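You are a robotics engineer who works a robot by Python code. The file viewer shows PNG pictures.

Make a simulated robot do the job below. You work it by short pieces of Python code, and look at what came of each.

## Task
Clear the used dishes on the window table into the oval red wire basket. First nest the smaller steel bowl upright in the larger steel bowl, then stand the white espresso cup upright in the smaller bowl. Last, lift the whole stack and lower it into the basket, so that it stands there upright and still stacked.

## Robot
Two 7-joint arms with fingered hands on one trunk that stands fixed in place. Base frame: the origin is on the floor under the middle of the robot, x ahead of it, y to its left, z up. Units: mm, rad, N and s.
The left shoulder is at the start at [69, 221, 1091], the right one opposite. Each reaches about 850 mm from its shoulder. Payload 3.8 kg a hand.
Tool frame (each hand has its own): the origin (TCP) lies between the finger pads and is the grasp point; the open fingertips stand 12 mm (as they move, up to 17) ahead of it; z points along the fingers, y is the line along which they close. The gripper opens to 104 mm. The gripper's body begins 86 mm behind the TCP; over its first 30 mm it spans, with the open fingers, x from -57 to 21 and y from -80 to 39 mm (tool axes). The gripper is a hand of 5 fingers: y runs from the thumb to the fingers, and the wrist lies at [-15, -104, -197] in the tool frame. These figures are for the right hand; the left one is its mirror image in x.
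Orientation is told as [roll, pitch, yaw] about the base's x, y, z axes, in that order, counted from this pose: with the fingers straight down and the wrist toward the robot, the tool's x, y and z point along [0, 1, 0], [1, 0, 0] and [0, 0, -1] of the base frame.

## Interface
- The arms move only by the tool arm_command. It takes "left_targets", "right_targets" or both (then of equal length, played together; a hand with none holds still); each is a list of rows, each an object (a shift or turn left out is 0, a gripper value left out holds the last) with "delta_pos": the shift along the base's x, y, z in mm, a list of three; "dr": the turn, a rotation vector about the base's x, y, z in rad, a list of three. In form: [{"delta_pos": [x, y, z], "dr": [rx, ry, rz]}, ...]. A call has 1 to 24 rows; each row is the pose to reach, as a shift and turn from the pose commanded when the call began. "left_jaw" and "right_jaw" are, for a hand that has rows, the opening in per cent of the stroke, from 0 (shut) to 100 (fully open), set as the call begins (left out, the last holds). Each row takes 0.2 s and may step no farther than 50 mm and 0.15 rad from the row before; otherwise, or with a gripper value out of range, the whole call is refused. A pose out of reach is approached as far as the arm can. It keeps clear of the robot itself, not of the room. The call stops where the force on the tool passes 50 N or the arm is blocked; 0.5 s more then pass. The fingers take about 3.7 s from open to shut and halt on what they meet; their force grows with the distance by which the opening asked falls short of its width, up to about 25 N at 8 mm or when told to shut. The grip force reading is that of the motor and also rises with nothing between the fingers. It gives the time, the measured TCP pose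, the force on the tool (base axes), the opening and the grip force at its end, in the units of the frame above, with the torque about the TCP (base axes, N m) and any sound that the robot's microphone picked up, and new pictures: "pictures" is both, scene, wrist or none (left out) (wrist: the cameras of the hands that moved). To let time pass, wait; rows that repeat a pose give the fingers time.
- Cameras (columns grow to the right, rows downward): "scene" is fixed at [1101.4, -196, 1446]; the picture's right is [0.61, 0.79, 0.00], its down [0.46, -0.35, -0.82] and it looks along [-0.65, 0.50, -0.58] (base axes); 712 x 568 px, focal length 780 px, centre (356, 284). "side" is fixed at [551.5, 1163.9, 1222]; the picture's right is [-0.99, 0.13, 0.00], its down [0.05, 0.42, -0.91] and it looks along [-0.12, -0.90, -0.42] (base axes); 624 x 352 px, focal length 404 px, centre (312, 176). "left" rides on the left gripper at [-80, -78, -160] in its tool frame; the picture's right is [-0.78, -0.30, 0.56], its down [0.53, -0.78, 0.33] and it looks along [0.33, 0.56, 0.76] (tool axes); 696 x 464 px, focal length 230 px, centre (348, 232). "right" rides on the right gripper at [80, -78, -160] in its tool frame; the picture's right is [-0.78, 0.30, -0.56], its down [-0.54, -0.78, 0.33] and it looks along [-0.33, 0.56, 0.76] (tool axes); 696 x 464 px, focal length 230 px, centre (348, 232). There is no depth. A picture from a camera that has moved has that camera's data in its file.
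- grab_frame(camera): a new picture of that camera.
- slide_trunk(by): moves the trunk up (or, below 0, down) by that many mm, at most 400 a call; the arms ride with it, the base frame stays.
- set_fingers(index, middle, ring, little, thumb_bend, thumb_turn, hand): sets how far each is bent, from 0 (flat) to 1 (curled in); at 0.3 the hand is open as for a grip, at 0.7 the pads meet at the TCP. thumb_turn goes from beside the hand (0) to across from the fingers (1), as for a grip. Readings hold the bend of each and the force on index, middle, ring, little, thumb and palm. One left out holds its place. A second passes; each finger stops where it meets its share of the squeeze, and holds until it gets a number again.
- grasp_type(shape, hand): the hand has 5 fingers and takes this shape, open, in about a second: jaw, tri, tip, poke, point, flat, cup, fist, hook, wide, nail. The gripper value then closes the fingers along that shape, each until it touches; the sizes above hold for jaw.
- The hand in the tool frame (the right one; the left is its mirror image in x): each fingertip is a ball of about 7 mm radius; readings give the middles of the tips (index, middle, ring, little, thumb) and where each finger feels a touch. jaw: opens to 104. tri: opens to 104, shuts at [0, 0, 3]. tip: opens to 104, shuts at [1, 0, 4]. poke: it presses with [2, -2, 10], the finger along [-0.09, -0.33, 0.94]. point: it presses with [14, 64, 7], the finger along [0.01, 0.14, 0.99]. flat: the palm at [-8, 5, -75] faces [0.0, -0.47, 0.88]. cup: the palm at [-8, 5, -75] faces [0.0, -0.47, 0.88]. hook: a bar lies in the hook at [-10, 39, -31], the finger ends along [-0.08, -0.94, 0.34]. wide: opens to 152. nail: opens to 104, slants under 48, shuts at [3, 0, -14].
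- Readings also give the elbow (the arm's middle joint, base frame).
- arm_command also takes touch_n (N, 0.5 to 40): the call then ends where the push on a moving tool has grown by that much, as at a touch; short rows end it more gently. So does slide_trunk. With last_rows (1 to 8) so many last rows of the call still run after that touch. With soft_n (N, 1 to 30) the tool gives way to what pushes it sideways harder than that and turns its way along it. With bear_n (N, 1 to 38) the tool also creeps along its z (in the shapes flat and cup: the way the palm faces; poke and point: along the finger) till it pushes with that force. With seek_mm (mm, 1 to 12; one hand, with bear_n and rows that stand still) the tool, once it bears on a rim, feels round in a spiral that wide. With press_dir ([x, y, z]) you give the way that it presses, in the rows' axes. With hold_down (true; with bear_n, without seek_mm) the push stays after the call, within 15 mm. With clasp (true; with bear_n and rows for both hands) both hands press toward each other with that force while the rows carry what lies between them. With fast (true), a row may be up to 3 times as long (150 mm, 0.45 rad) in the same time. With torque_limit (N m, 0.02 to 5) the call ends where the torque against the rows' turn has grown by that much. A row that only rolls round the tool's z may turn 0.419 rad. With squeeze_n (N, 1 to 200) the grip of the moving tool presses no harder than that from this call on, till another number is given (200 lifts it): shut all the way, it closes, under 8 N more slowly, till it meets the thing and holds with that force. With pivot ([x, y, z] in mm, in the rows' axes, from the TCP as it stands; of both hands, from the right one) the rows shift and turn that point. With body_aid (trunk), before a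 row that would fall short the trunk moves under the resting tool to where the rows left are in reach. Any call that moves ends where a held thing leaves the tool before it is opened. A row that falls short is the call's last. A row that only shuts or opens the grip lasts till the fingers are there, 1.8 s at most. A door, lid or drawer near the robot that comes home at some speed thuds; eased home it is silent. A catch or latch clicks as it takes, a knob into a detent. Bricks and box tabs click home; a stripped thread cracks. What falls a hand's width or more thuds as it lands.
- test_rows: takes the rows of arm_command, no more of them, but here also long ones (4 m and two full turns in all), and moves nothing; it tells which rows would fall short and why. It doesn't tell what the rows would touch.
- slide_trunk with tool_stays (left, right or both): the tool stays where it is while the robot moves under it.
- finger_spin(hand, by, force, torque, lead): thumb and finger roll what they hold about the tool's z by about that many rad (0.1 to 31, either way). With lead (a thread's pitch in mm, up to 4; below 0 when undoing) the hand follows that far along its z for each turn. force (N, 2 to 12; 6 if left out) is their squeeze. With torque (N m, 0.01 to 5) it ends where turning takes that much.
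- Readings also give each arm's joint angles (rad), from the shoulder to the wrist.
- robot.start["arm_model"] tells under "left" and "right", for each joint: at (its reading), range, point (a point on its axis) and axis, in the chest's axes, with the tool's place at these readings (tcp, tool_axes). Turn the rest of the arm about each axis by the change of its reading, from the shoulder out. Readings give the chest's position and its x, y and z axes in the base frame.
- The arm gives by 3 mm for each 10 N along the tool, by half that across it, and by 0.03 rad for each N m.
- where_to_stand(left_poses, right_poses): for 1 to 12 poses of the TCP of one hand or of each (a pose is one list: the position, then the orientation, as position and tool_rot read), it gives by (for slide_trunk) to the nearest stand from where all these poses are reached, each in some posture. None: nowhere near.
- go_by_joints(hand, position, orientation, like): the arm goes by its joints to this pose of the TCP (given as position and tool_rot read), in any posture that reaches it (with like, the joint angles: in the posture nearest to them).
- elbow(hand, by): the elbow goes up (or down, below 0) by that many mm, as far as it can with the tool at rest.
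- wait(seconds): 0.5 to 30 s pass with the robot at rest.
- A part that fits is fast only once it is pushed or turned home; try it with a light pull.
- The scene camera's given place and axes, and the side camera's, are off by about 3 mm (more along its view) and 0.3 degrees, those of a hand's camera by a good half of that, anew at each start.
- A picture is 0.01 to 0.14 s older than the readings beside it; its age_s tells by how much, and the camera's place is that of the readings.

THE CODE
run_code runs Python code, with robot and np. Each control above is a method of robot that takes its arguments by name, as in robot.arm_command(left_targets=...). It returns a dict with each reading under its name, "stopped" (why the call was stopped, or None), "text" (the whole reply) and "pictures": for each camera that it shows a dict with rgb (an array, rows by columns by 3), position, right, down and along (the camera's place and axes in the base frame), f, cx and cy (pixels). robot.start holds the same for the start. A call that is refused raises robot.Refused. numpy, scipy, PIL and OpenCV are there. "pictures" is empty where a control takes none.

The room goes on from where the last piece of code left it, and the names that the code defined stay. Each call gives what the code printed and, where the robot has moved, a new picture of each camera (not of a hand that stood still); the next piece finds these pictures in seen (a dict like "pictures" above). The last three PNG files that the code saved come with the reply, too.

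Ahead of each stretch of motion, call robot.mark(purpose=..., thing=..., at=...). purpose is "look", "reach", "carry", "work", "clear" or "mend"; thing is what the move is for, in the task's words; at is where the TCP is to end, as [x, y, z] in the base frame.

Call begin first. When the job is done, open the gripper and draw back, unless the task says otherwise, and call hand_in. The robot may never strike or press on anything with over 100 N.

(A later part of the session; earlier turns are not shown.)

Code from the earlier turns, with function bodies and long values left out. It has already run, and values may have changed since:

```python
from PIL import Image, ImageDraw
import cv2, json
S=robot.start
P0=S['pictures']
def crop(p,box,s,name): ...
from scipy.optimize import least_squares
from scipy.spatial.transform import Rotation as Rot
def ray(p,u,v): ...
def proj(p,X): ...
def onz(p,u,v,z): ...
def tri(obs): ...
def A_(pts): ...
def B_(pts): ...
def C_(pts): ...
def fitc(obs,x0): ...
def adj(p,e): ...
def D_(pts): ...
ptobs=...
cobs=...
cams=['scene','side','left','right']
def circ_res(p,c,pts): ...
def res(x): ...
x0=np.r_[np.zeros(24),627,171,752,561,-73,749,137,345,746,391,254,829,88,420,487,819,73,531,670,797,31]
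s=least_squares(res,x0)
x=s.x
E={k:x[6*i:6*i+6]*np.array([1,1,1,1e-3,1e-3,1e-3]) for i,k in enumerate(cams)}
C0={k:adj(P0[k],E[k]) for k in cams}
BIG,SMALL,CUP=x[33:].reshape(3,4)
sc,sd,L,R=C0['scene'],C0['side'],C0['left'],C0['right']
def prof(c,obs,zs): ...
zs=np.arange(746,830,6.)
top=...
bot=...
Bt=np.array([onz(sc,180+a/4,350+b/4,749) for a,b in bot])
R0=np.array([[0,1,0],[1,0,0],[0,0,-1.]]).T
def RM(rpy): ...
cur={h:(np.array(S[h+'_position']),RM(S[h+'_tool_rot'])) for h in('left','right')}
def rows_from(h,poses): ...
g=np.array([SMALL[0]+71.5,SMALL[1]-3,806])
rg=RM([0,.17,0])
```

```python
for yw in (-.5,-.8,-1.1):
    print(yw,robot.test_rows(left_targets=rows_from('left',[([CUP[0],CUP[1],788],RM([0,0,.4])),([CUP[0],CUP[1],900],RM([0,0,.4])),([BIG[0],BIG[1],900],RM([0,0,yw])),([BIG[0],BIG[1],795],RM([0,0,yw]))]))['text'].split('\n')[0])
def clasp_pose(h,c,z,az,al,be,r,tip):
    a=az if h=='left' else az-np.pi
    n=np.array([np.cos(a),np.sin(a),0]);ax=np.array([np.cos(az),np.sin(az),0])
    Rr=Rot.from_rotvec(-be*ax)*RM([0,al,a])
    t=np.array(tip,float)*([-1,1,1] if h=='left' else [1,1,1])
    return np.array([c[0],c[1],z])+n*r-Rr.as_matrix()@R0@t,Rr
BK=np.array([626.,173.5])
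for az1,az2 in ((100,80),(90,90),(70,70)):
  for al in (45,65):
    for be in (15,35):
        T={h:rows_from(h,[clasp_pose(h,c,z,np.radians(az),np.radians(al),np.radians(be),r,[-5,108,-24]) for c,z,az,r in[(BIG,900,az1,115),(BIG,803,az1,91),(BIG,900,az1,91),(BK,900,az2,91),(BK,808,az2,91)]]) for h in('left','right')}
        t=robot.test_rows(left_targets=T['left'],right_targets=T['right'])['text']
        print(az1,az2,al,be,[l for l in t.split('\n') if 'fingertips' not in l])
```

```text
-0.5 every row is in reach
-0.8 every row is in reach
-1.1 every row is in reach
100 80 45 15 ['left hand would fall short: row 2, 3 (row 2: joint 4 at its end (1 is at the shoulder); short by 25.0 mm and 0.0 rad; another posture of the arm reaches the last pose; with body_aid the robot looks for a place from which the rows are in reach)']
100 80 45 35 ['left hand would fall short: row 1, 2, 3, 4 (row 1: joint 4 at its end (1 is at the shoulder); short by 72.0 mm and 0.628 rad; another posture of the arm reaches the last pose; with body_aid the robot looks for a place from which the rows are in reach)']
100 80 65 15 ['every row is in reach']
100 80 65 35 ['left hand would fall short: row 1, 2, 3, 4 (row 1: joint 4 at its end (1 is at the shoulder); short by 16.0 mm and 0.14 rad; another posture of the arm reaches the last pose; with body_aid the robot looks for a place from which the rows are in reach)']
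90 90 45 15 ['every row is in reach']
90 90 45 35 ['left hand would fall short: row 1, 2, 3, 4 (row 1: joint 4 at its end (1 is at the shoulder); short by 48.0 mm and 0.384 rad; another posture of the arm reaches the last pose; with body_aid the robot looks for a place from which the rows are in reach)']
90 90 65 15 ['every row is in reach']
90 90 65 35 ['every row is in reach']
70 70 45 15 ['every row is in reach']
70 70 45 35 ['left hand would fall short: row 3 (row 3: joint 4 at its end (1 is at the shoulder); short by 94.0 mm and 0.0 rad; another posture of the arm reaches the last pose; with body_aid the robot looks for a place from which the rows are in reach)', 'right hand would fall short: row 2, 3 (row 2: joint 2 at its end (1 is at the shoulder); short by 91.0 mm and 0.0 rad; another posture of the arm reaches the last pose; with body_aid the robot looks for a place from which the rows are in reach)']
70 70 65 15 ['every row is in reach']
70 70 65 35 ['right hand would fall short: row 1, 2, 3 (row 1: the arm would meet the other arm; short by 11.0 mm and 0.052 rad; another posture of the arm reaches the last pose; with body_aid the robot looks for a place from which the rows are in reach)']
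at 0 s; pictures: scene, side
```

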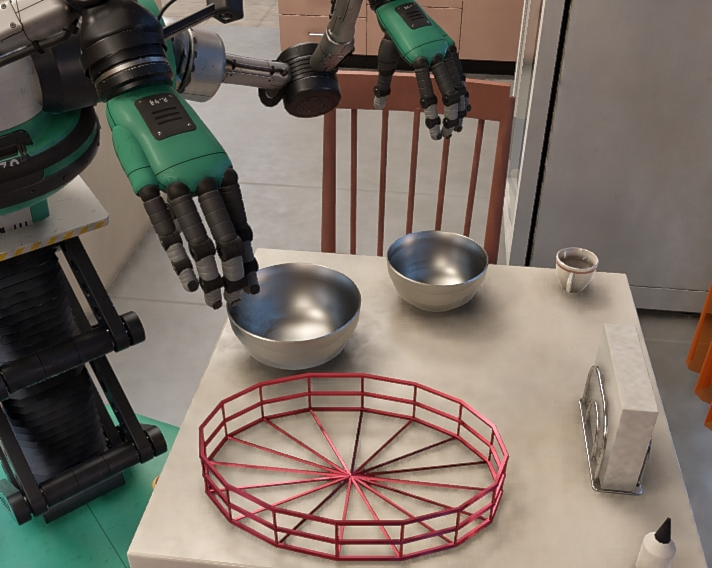

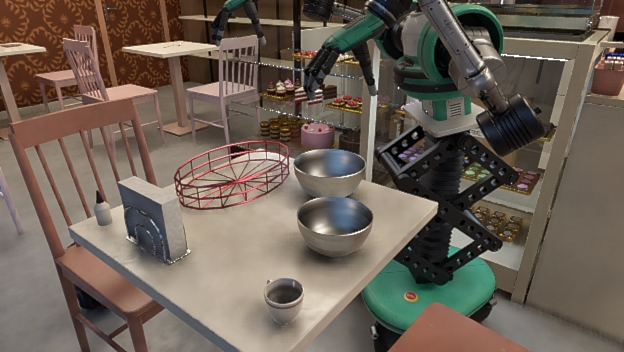

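```python
from scipy.interpolate import PchipInterpolator
from scipy.spatial.transform import Slerp
def path(h,wps,n,ease=.6):
    P=np.array([cur[h][0]]+[np.array(w[0],float) for w in wps]);Rs=Rot.concatenate([cur[h][1]]+[w[1] for w in wps])
    d=np.maximum(np.linalg.norm(np.diff(P,axis=0),axis=1),(Rs[1:]*Rs[:-1].inv()).magnitude()*333)+1e-3
    s=np.r_[0,np.cumsum(d)];s/=s[-1]
    t=np.arange(1,n+1)/n;u=np.clip(t-ease*np.sin(2*np.pi*t)/(2*np.pi),0,1)
    f=PchipInterpolator(s,P);sl=Slerp(s,Rs)
    return [(f(a),sl(a)) for a in u]
last=None
def show(r,hs):
    print('t',r['t'],'stopped',r['stopped'])
    for l in r['text'].split('\n'):
        if l.startswith(('chest axes','trunk','t:')): continue
        if any(l.startswith(o+'_') for o in('left','right') if o not in hs): continue
        print('  ',l)
def go(left=None,right=None,quiet=False,**kw):
    global last
    T={h:p for h,p in(('left',left),('right',right)) if p is not None}
    r=robot.arm_command(**{h+'_targets':rows_from(h,p) for h,p in T.items()},**kw);last=r
    for h,p in T.items():
        m=np.array(r[h+'_position'])
        if r['stopped'] or np.linalg.norm(m-p[-1][0])>6 or 'bear_n' in kw: cur[h]=(m,RM(r[h+'_tool_rot']))
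        else: cur[h]=(np.array(p[-1][0],float),p[-1][1])
    if not quiet: show(r,T)
    return r
def cam(k): return adj(seen[k],E[k]) if k in('scene','side') else seen[k]
def circ(c,n=72):
    th=np.linspace(0,2*np.pi,n,endpoint=False);return np.stack([c[0]+c[3]*np.cos(th),c[1]+c[3]*np.sin(th),c[2]+0*th],1)
def over(p,box,s,name,pts=()):
    im=Image.fromarray(p['rgb']).crop(box);im=im.resize((im.width*s,im.height*s),Image.BICUBIC);d=ImageDraw.Draw(im)
    for X in pts:
        for u,v in proj(p,np.atleast_2d(X)):
            a,b=(u-box[0])*s,(v-box[1])*s;d.ellipse([a-2,b-2,a+2,b+2],fill=(0,255,0))
    im.save(name)
robot.mark(purpose='reach',thing='smaller steel bowl',at=g.tolist())
r=go(left=path('left',[(g+[8,0,90],rg),(g+[6,0,40],rg)],12),left_jaw=40)
```

```text
t 2.9 stopped None
   left_position: [498.8, 489.1, 845.5]
   left_tool_rot: [0.0, 0.17, -0.002]
   left_contact_force: [-0.1, -0.6, 0.4]
   left_torque: [0.01, 0.02, -0.04]
   left_gripper_width: 42.1
   left_finger_force: 0.1
   left_shape: jaw
   left_bend: [0.54, 0.54, 0.54, 0.54, 0.53, 1.0]
   left_finger forces: [0.0, 0.1, 0.0, 0.0, 0.1, 0.1]
   left_fingertips: [[-6.7, 27.7, 4.4], [11.3, 27.3, 4.4], [27.5, 29.1, -0.2], [42.0, 30.6, -11.8], [-0.1, -27.3, 3.0]]
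   left_joint angles: [0.265, 1.281, 0.086, 1.681, 1.257, -1.267, 0.08]
   left_elbow: [100.0, 502.1, 1011.6]
   left joints allow a turn about the tool's z of: [1.571, -1.396]
   chest position: [30.4, 0.2, 1099.0]
at 3 s; pictures: scene, left, side
```

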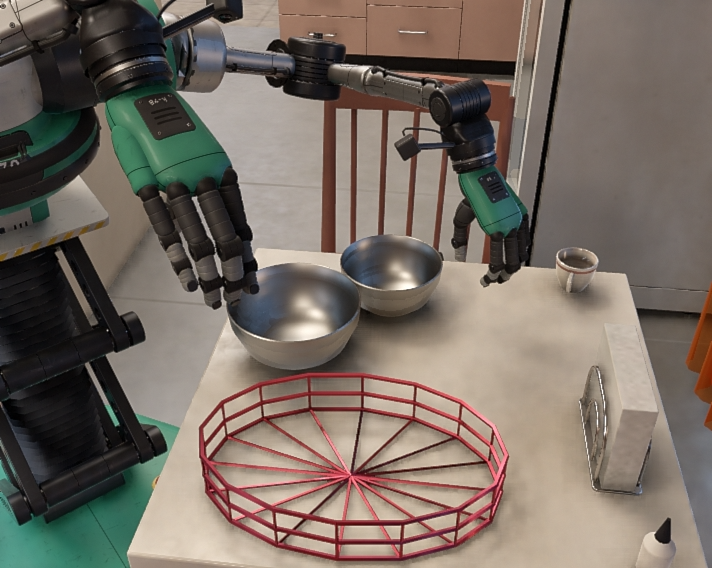

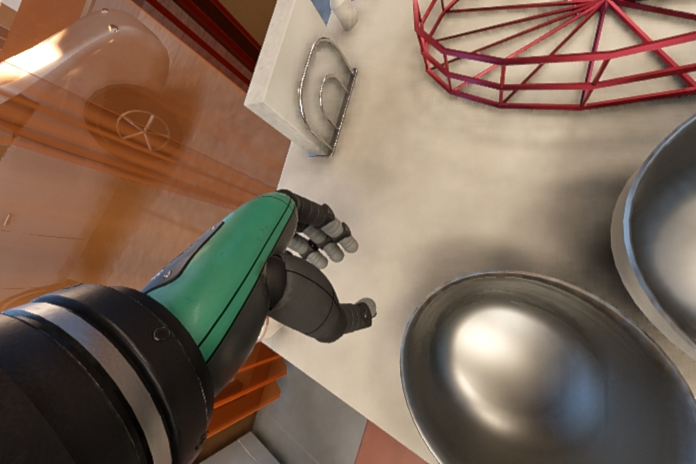

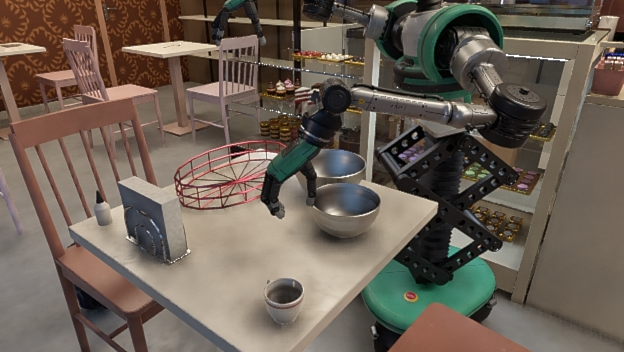

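```python
over(cam('left'),(250,100,696,464),3,'a.png',[circ(SMALL),circ(BIG),g])
over(cam('side'),(240,100,400,270),6,'b.png',[circ(SMALL),g])
over(cam('scene'),(370,120,570,330),5,'c.png',[circ(SMALL),g])
```

```text
at 3 s; pictures: a.png, b.png, c.png
```

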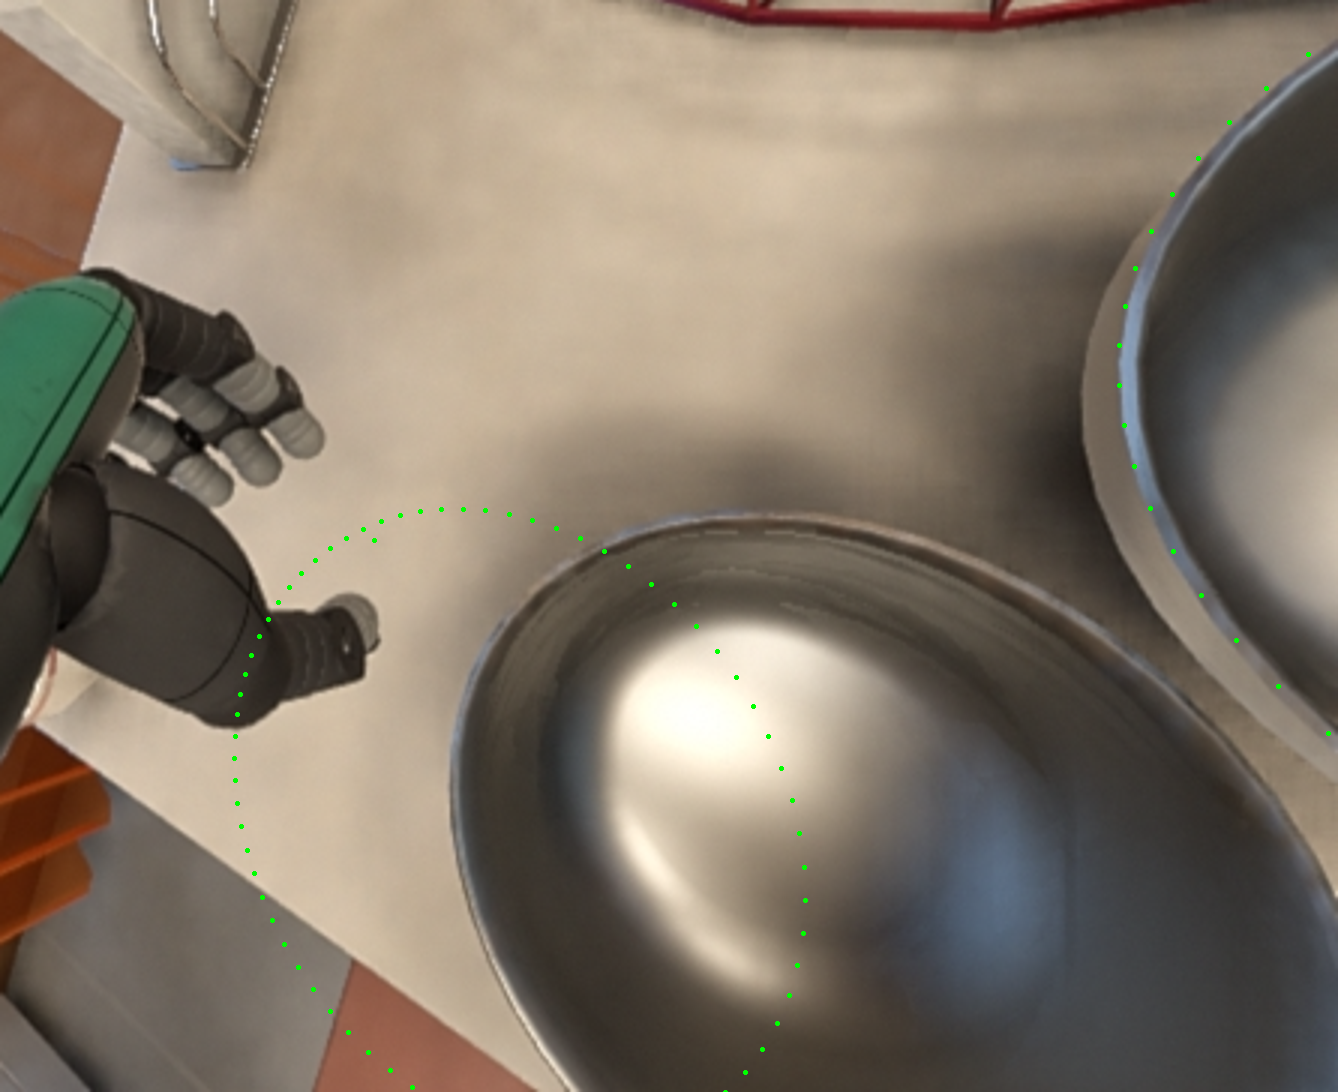

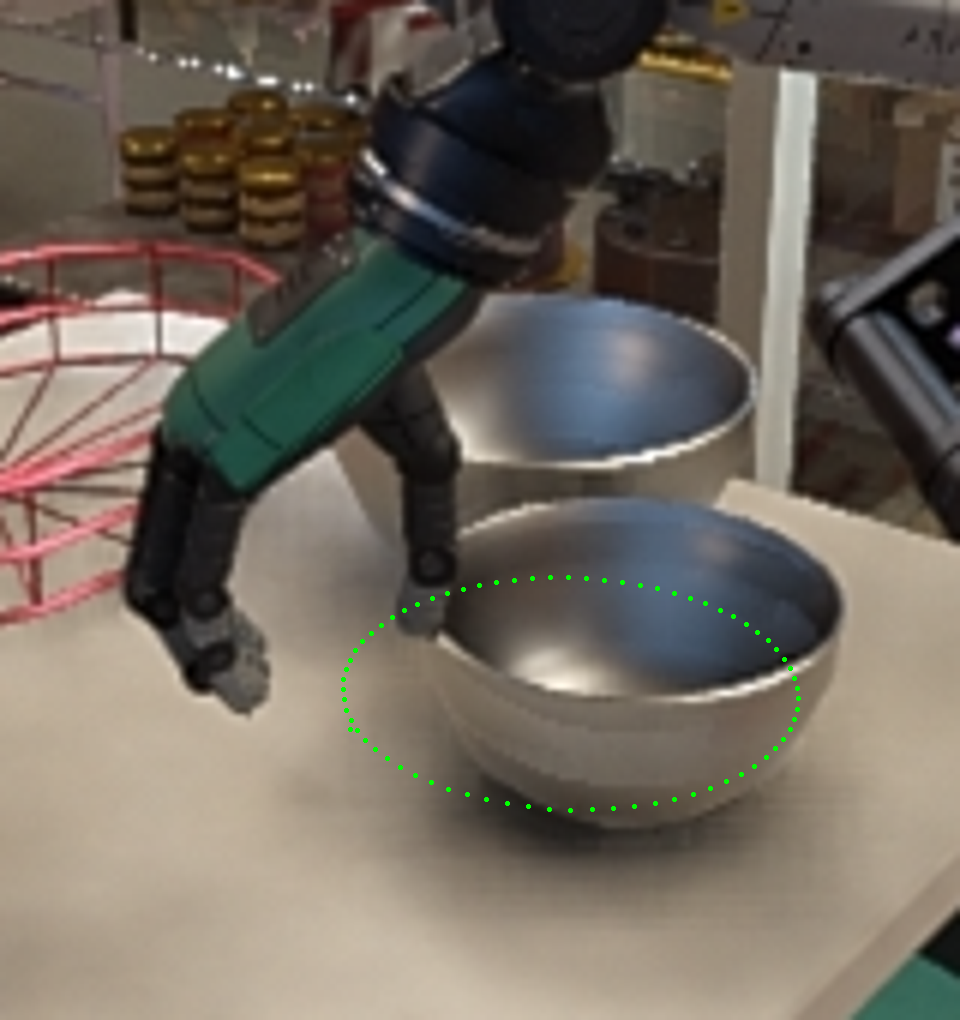

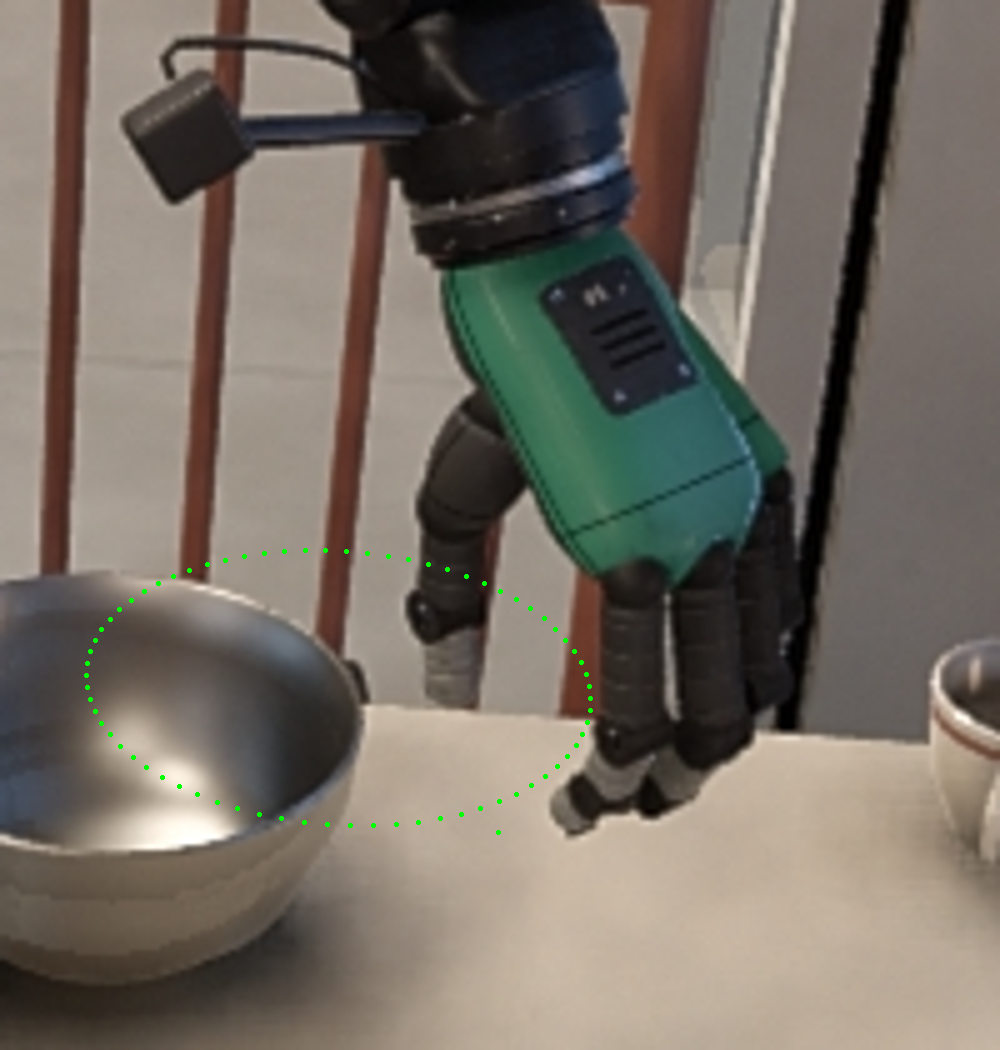

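```python
old={k:cam(k) for k in('scene','side','left')}
def grab(k):
    p=robot.grab_frame(camera=k)['pictures'][k]
    return adj(p,E[k]) if k in('scene','side') else p
N={k:grab(k) for k in old}
for k in old: print(k,(np.abs(cv2.GaussianBlur(N[k]['rgb'].astype(float)-old[k]['rgb'],(0,0),1.5)).max(2)>20).sum())
def Z(box,s,pts): return [(box[0]+a/s,box[1]+b/s) for a,b in pts]
obs=[(old['left'],Z((250,100),3,[(450,790),(480,650),(600,552),(760,513),(950,552),(1150,668),(1300,825),(510,995),(565,1088)])),
(old['side'],Z((240,100),6,[(650,497),(845,605),(660,702),(500,672),(780,680),(780,530),(520,515)])),
(old['scene'],Z((370,120),5,[(90,571),(363,715),(130,853),(270,615),(290,820),(10,840)]))]
def fit2(obs,c0,fix=()):
    fr=[i for i in range(4) if i not in fix]
    def f(y):
        c=np.array(c0,float);c[fr]=y
        return np.concatenate([circ_res(p,c,pts) for p,pts in obs])
    s=least_squares(f,np.array(c0,float)[fr]);c=np.array(c0,float);c[fr]=s.x
    return c,np.round(s.fun,1)
print(fit2(obs,[385,440,819,73.7]))
for o in obs: print(fit2([o],[385,440,819,73.7],(2,3)))
SM2=fit2(obs,[385,440,819,73.7])[0]
over(N['left'],(250,100,696,464),2,'a.png',[circ(SM2),circ(BIG)])
over(N['side'],(160,100,400,340),4,'b.png',[circ(SM2),circ(CUP,24),circ(BIG)])
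over(N['scene'],(210,210,620,390),3,'c.png',[circ(SM2),circ(CUP,24),circ(BIG)])
```

```text
scene 0
side 0
left 2168
(array([384.73, 428.88, 817.2 ,  75.88]), array([ 0.6,  1.8, -2.3, -0.4, -0.7, -0.4,  1.6, -0.8,  0.7,  0.1, -2.6, -0.3, -0.2, -0.8, -0.8, -0.6, -0.8,  1.6, -0.1, -1.2,  1.8, -0.9]))
(array([386.08, 428.04, 819.  ,  73.7 ]), array([ 2.7,  3.3, -1.3,  0.3,  0.1,  0.9,  4.1,  2. ,  3.7]))
(array([388.04, 431.89, 819.  ,  73.7 ]), array([ 0.5, -0.4,  0.2, -0.2,  0.2,  0.2, -0.5]))
(array([391.01, 428.82, 819.  ,  73.7 ]), array([ 0.6,  0.1, -0.4, -0.9,  0.5, -0.3]))
at 3 s; pictures: a.png, b.png, c.png
```

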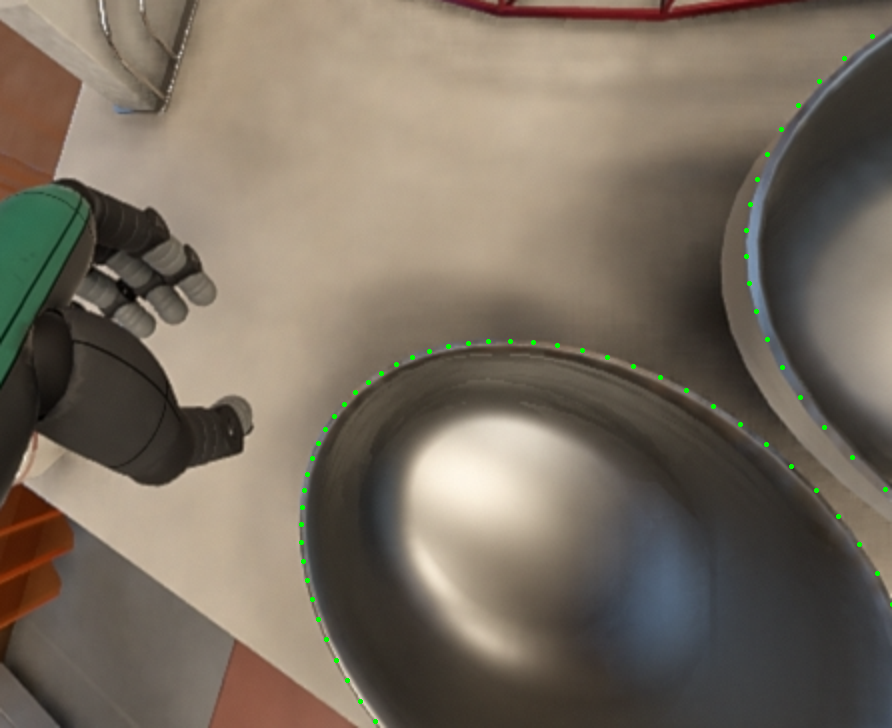

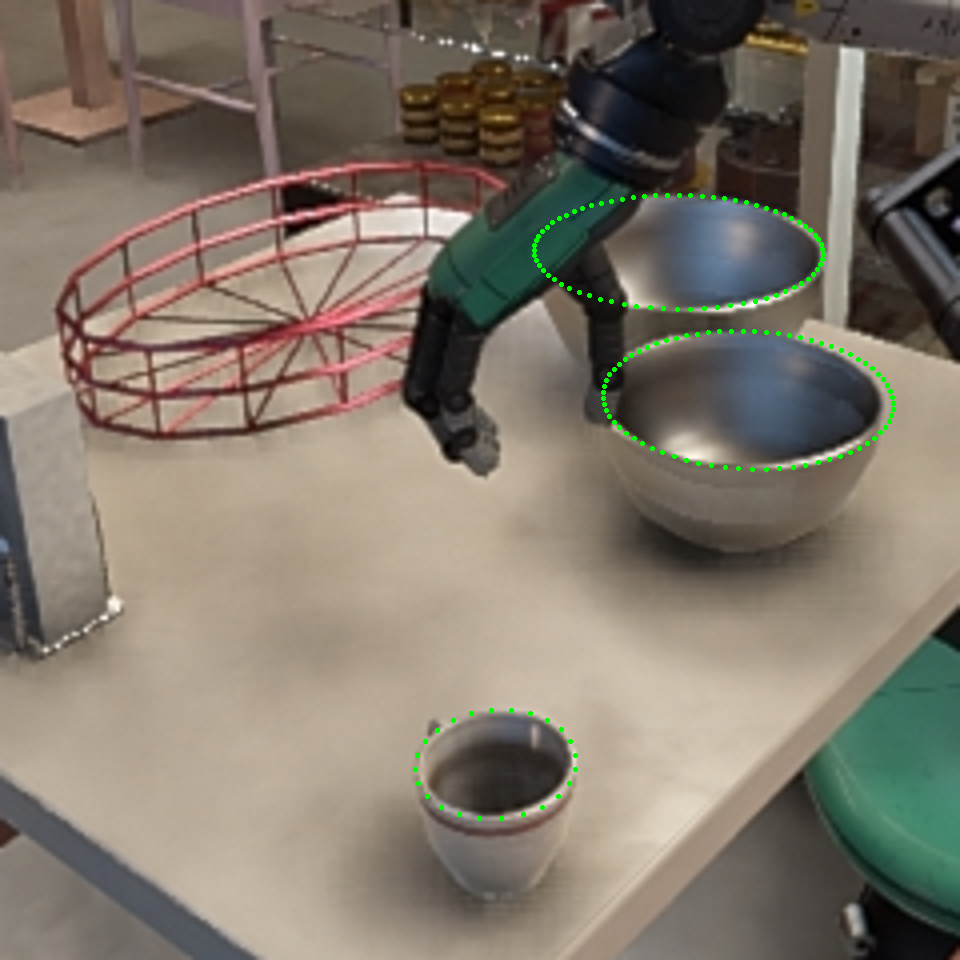

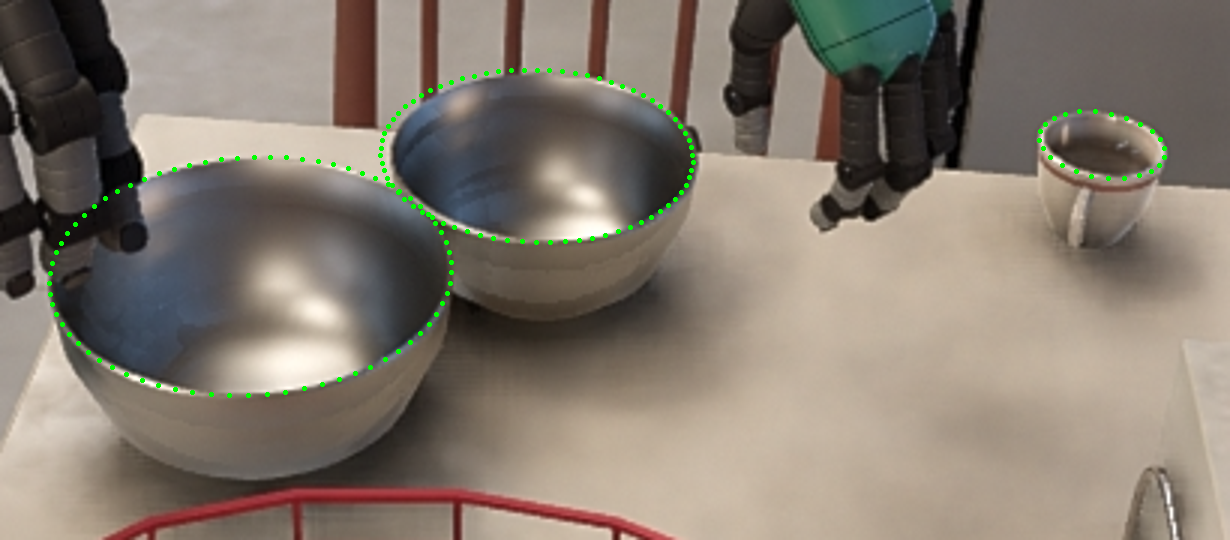

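```python
def adjc(p,e):
    B=np.array([p['right'],p['down'],p['along']],float).T
    return adj(p,np.r_[B@e[:3],B@e[3:6]*1e-3])
L1=N['left'];r1=last
def tips(r,h):
    return np.array(r[h+'_position'])+np.array(r[h+'_fingertips'])@(RM(r[h+'_tool_rot']).as_matrix()@R0).T
T1=tips(r1,'left');print(T1,(proj(L1,T1)-[250,100])*3)
PT=[[(k,P0[k],uv) for k,uv in o.items()] for o in ptobs]
CI={'big':[(k,P0[k],p) for k,p in cobs[0].items()],'sm0':[(k,P0[k],p) for k,p in cobs[1].items()],'cup':[(k,P0[k],p) for k,p in cobs[2].items()],
 'sm1':[('side',P0['side'],obs[1][1]),('scene',P0['scene'],obs[2][1]+A_([(392,155),(420,108)]))]}
crop(L1,(390,255,696,464),4,'a.png');crop(L1,(596,100,696,380),4,'b.png');over(L1,(290,195,390,330),8,'c.png',[T1])
```

```text
[[525.34 482.35 836.48]
 [524.98 500.35 836.54]
 [527.57 516.54 840.77]
 [531.04 531.04 851.95]
 [471.39 489.05 847.16]] [[302.83 433.79]
 [258.23 464.67]
 [209.19 481.97]
 [149.73 492.13]
 [344.53 615.32]]
at 3 s; pictures: a.png, b.png, c.png
```

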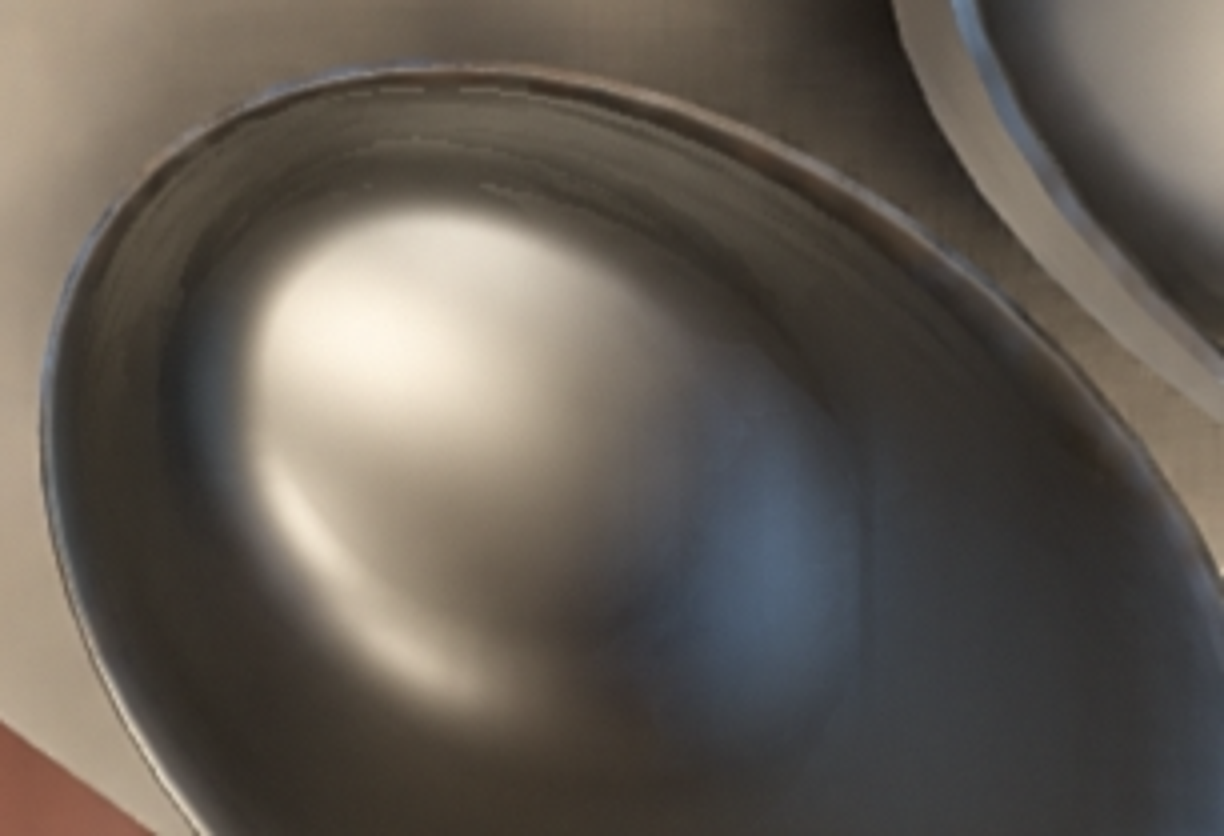

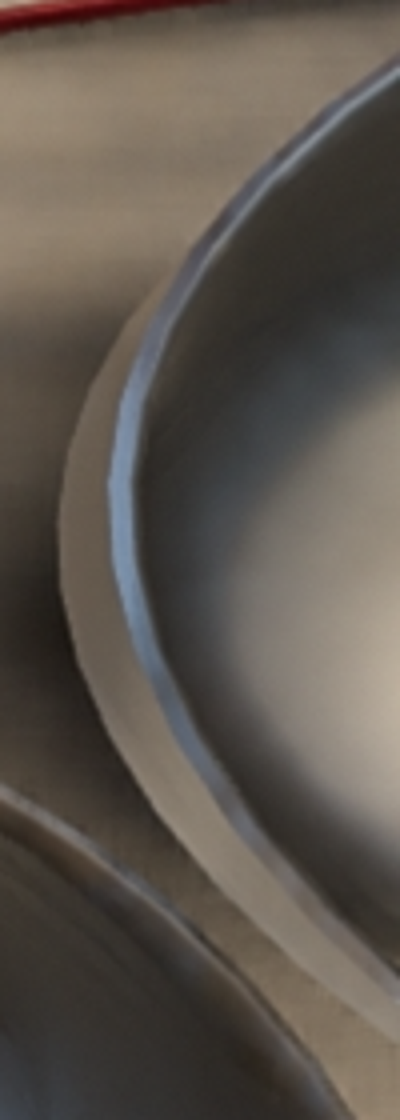

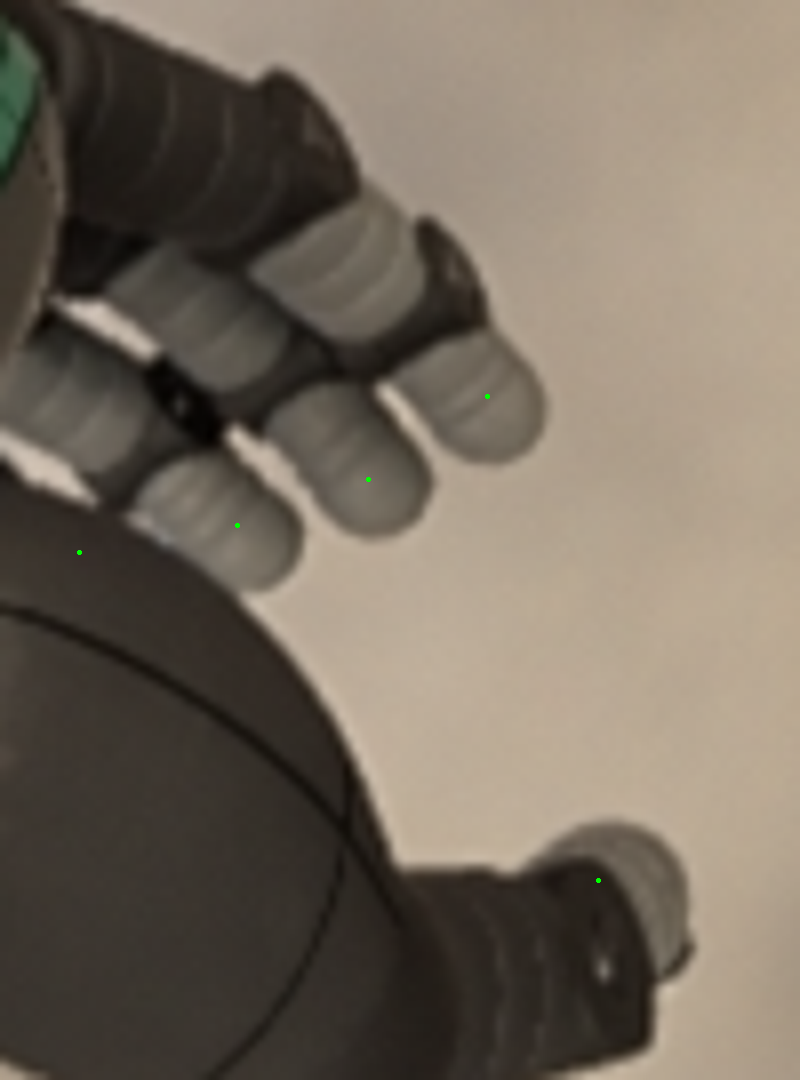

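```python
CI['sm1'].append(('left',L1,Z((390,255),4,[(39,430),(62,290),(150,162),(280,87),(440,62),(600,77),(800,150),(980,272),(1130,428),(1215,565),(60,585),(120,725),(190,828)])))
CI['big'].append(('left',L1,Z((596,100),4,[(392,54),(270,157),(190,250),(132,370),(108,500),(125,625),(185,762),(280,893),(390,1000)])))
known=[('left',L1,T1[i],Z((290,195),8,[uv])[0]) for i,uv in((0,(490,407)),(1,(375,481)),(2,(247,535)))]
def res2(x):
    r=[];e={k:x[6*i:6*i+6] for i,k in enumerate(cams)}
    for i,k in enumerate(cams):
        s=1 if i<2 else .6;r+=list(e[k][:3]/(np.array([2.5,2.5,5])*s))+list(e[k][3:]/(5.2*s))
    for j,o in enumerate(PT):
        for k,p,uv in o: r+=list((proj(adjc(p,e[k]),x[24+3*j:27+3*j])-uv)/.7)
    r.append((x[29]-x[32])/.5)
    cs={'big':x[33:37],'sm0':x[37:41],'cup':x[41:45],'sm1':np.r_[x[45:47],x[39:41]]}
    for n,o in CI.items():
        for k,p,pts in o: r+=list(np.array(circ_res(adjc(p,e[k]),cs[n],pts))/.7)
    for k,p,X,uv in known: r+=list((proj(adjc(p,e[k]),X)-uv)/1.2)
    return np.array(r)
s=least_squares(res2,np.r_[np.zeros(24),x[24:45],387,429]);x2=s.x
print(x2[:24].reshape(4,6));print(x2[24:33].reshape(3,3));print(x2[33:45].reshape(3,4),x2[45:]);print(np.sqrt(np.mean(s.fun**2)))
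print(np.sqrt(np.diag(np.linalg.inv(s.jac.T@s.jac)))[24:])
EC={k:x2[6*i:6*i+6] for i,k in enumerate(cams)}
def cam(k): return adjc(seen[k],EC[k])
def grab(k): return adjc(robot.grab_frame(camera=k)['pictures'][k],EC[k])
BIG=x2[33:37].copy();CUP=x2[41:45].copy();SM2=np.r_[x2[45:47],x2[39:41]]
for n,c in(('big',BIG),('sm1',SM2)):
    for k,p,pts in CI[n]: print(n,k,np.round(circ_res(adjc(p,EC[k]),c,pts),1))
Lc=adjc(L1,EC['left'])
print('inner rim r',np.linalg.norm(onz(Lc,596+138/4,100+500/4,BIG[2])[:2]-BIG[:2]))
```

```text
[[ 3.26  0.34  0.04  3.99  3.03 -3.36]
 [ 0.07 -1.71  3.6  -2.16 -0.81  1.08]
 [ 0.61 -1.31  0.24 -2.71 -6.07  3.17]
 [-0.21  0.29 -4.22 -0.82 -0.94 -0.37]]
[[625.89 175.35 753.72]
 [562.36 -69.93 749.34]
 [141.5  351.32 749.43]]
[[392.26 259.04 831.25  89.12]
 [420.87 491.52 822.59  74.13]
 [532.19 675.93 804.2   30.56]] [387.97 429.2 ]
0.879094274516894
[1.29 1.24 1.91 1.51 1.64 2.09 2.02 1.71 2.09 0.95 1.02 1.55 0.24 0.95 1.07 1.45 0.29 1.25 1.5  1.57 0.4  0.87 0.92]
big scene [ 0.  -0.7 -0.7  0.1 -1.  -0.5  0.7]
big side [-0.2  0.6  0.4 -0.5 -0.9 -1.5]
big left [-0.4 -0.   1.1 -1.3 -1.4 -0.5 -1.  -2.2]
big right [ 0.4 -0.6  0.6 -0.2  0.4]
big left [ 0.3 -0.1  0.2 -0.5  0.1  0.4  0.5  0.8  0.3]
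sm1 side [-0.2 -0.1  0.8  0.2  0.9 -0.3 -1.5]
sm1 scene [ 0.1  0.9  0.1 -1.   1.3 -0.2 -1.2 -1.3]
sm1 left [-0.2  0.  -0.4 -0.6 -0.7  0.3  0.8  0.3  0.4  0.5  0.7  0.8  0.5]
inner rim r 86.32834183732476
at 3 s; pictures: none, as the robot has not moved
```

```python
g=np.array([SM2[0]+71.5,SM2[1]-2.5,811.5])
robot.mark(purpose='reach',thing='smaller steel bowl',at=g.tolist())
r=go(left=path('left',[(g+[6,3,29],rg),(g,rg)],8))
over(grab('left'),(250,150,620,464),3,'a.png',[circ(SM2),g])
over(cam('side'),(270,110,400,250),7,'b.png',[circ(SM2),g])
```

```text
t 4.9 stopped None
   left_position: [457.9, 426.3, 812.7]
   left_tool_rot: [0.0, 0.17, -0.002]
   left_contact_force: [-0.6, -0.3, -0.1]
   left_torque: [0.02, 0.01, -0.01]
   left_gripper_width: 42.1
   left_finger_force: 0.1
   left_shape: jaw
   left_bend: [0.54, 0.54, 0.54, 0.54, 0.53, 1.0]
   left_finger forces: [0.0, 0.1, 0.0, 0.0, 0.0, 0.1]
   left_fingertips: [[-6.7, 27.7, 4.4], [11.3, 27.3, 4.4], [27.5, 29.1, -0.2], [42.0, 30.6, -11.8], [-0.1, -27.3, 3.0]]
   left_joint angles: [-0.058, 1.152, 0.321, 1.967, 1.094, -1.288, 0.243]
   left_elbow: [67.4, 491.9, 977.5]
   left joints allow a turn about the tool's z of: [3.142, -1.396]
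   chest position: [30.4, 0.2, 1099.0]
at 5 s; pictures: scene, left, side, a.png, b.png
```

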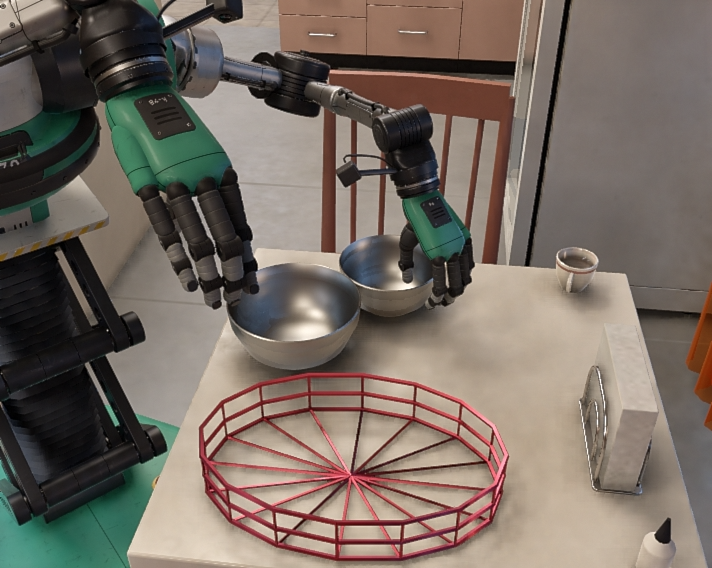

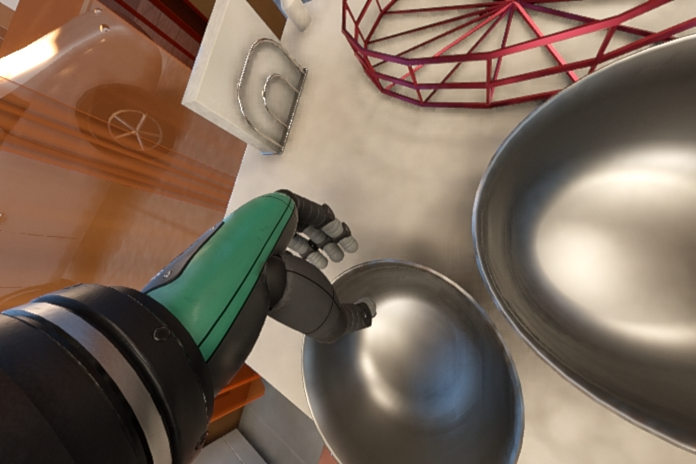

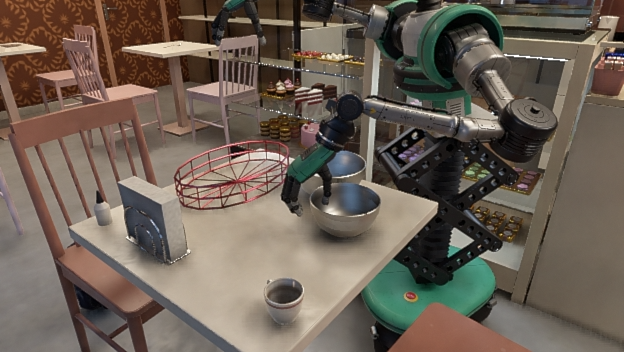

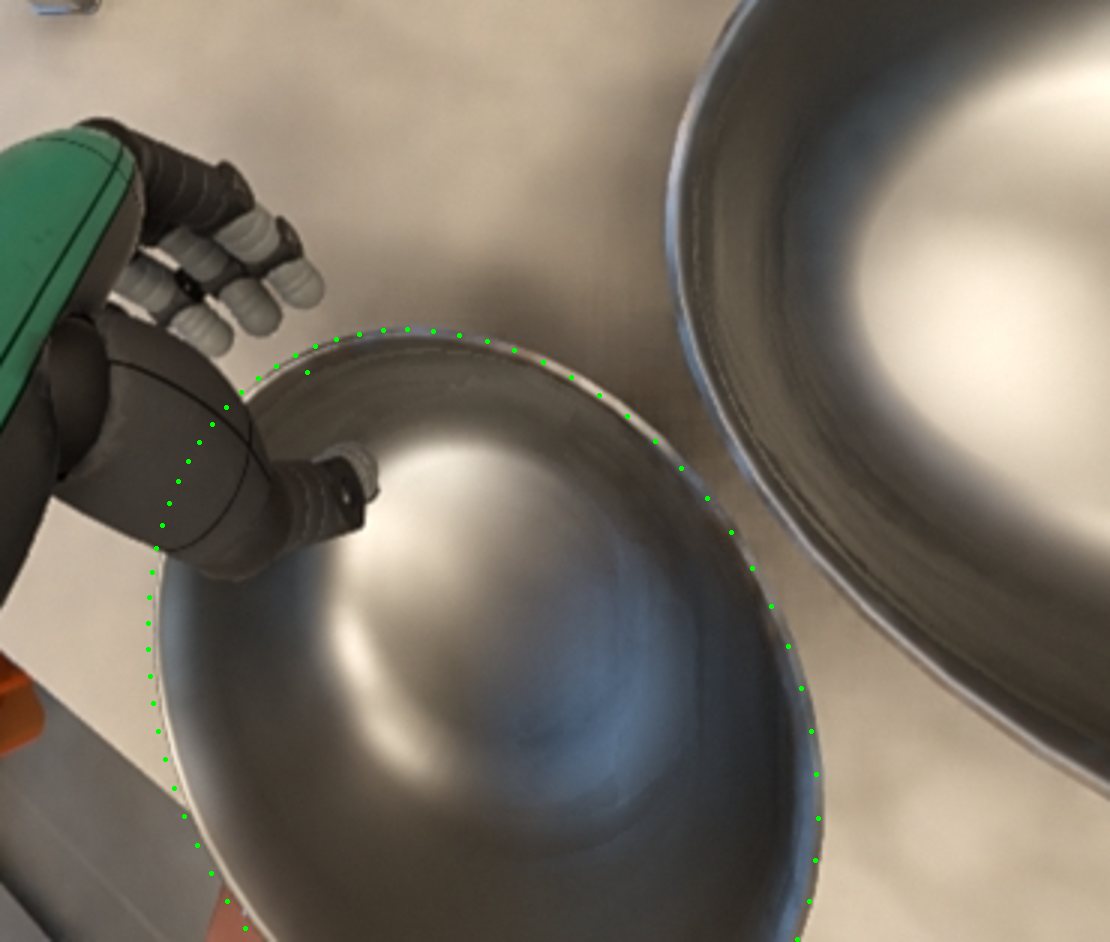

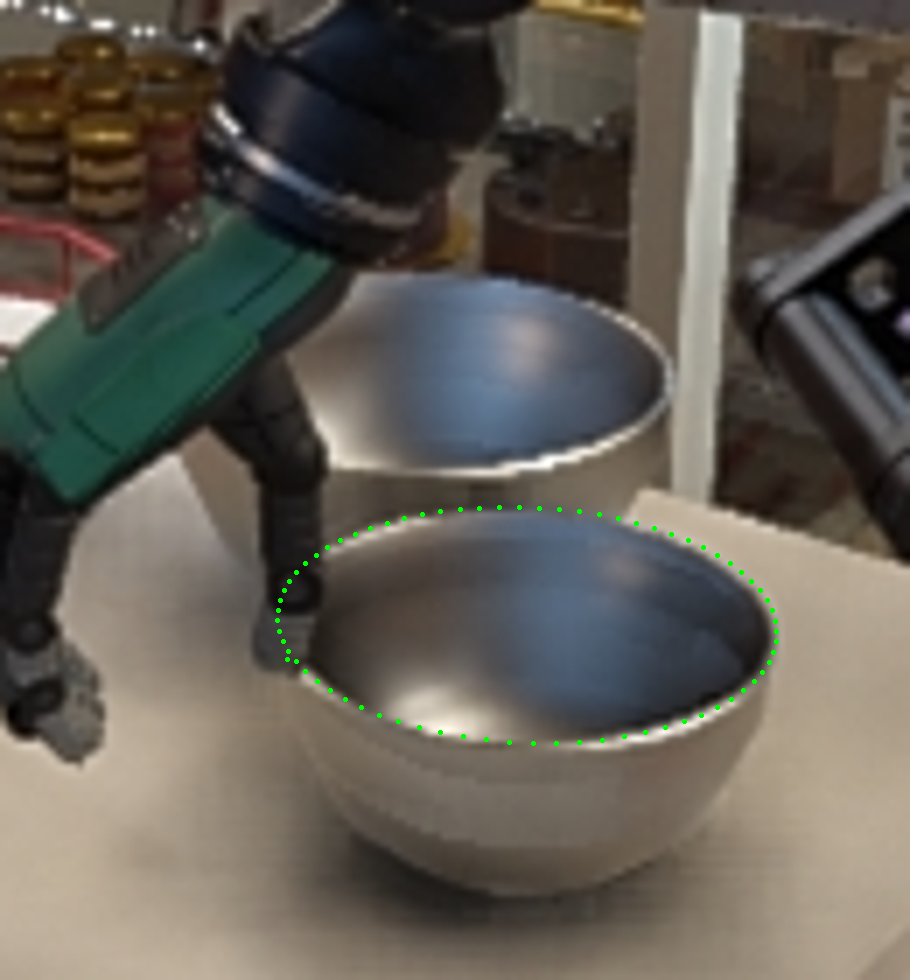

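```python
L2=grab('left')
r=go(left=[(g,rg)],left_jaw=0)
over(grab('left'),(250,150,620,464),3,'a.png',[circ(SM2)])
over(grab('side'),(270,110,400,250),7,'b.png',[circ(SM2)])
```

```text
t 7.4 stopped None
   left_position: [458.0, 426.5, 812.8]
   left_tool_rot: [0.002, 0.17, -0.004]
   left_contact_force: [0.6, 0.9, -0.4]
   left_mean force: [0.08, -0.03, 0.15]
   left_torque: [-0.04, -0.04, -0.07]
   left_gripper_width: 0.0
   left_finger_force: 25.0
   left_shape: jaw
   left_bend: [0.71, 0.71, 0.72, 0.72, 0.69, 1.0]
   left_finger forces: [13.1, 7.3, 1.8, 0.1, 21.6, 0.0]
   left_fingertips: [[-2.8, 5.3, 2.7], [10.0, 2.9, 2.4], [27.9, -1.0, 0.6], [42.6, 2.5, -11.8], [-1.1, -6.6, 2.4]]
   left_touch: [[-4.0, 1.2, 4.4], [10.4, -0.3, 3.9], [23.9, -6.3, -0.2], -, [-0.1, -3.1, 2.5]]
   left_joint angles: [-0.058, 1.15, 0.323, 1.967, 1.094, -1.288, 0.241]
   left_elbow: [67.0, 493.6, 976.7]
   left joints allow a turn about the tool's z of: [3.142, -1.396]
   chest position: [30.3, 0.3, 1099.0]
at 7 s; pictures: scene, left, side, a.png, b.png
```

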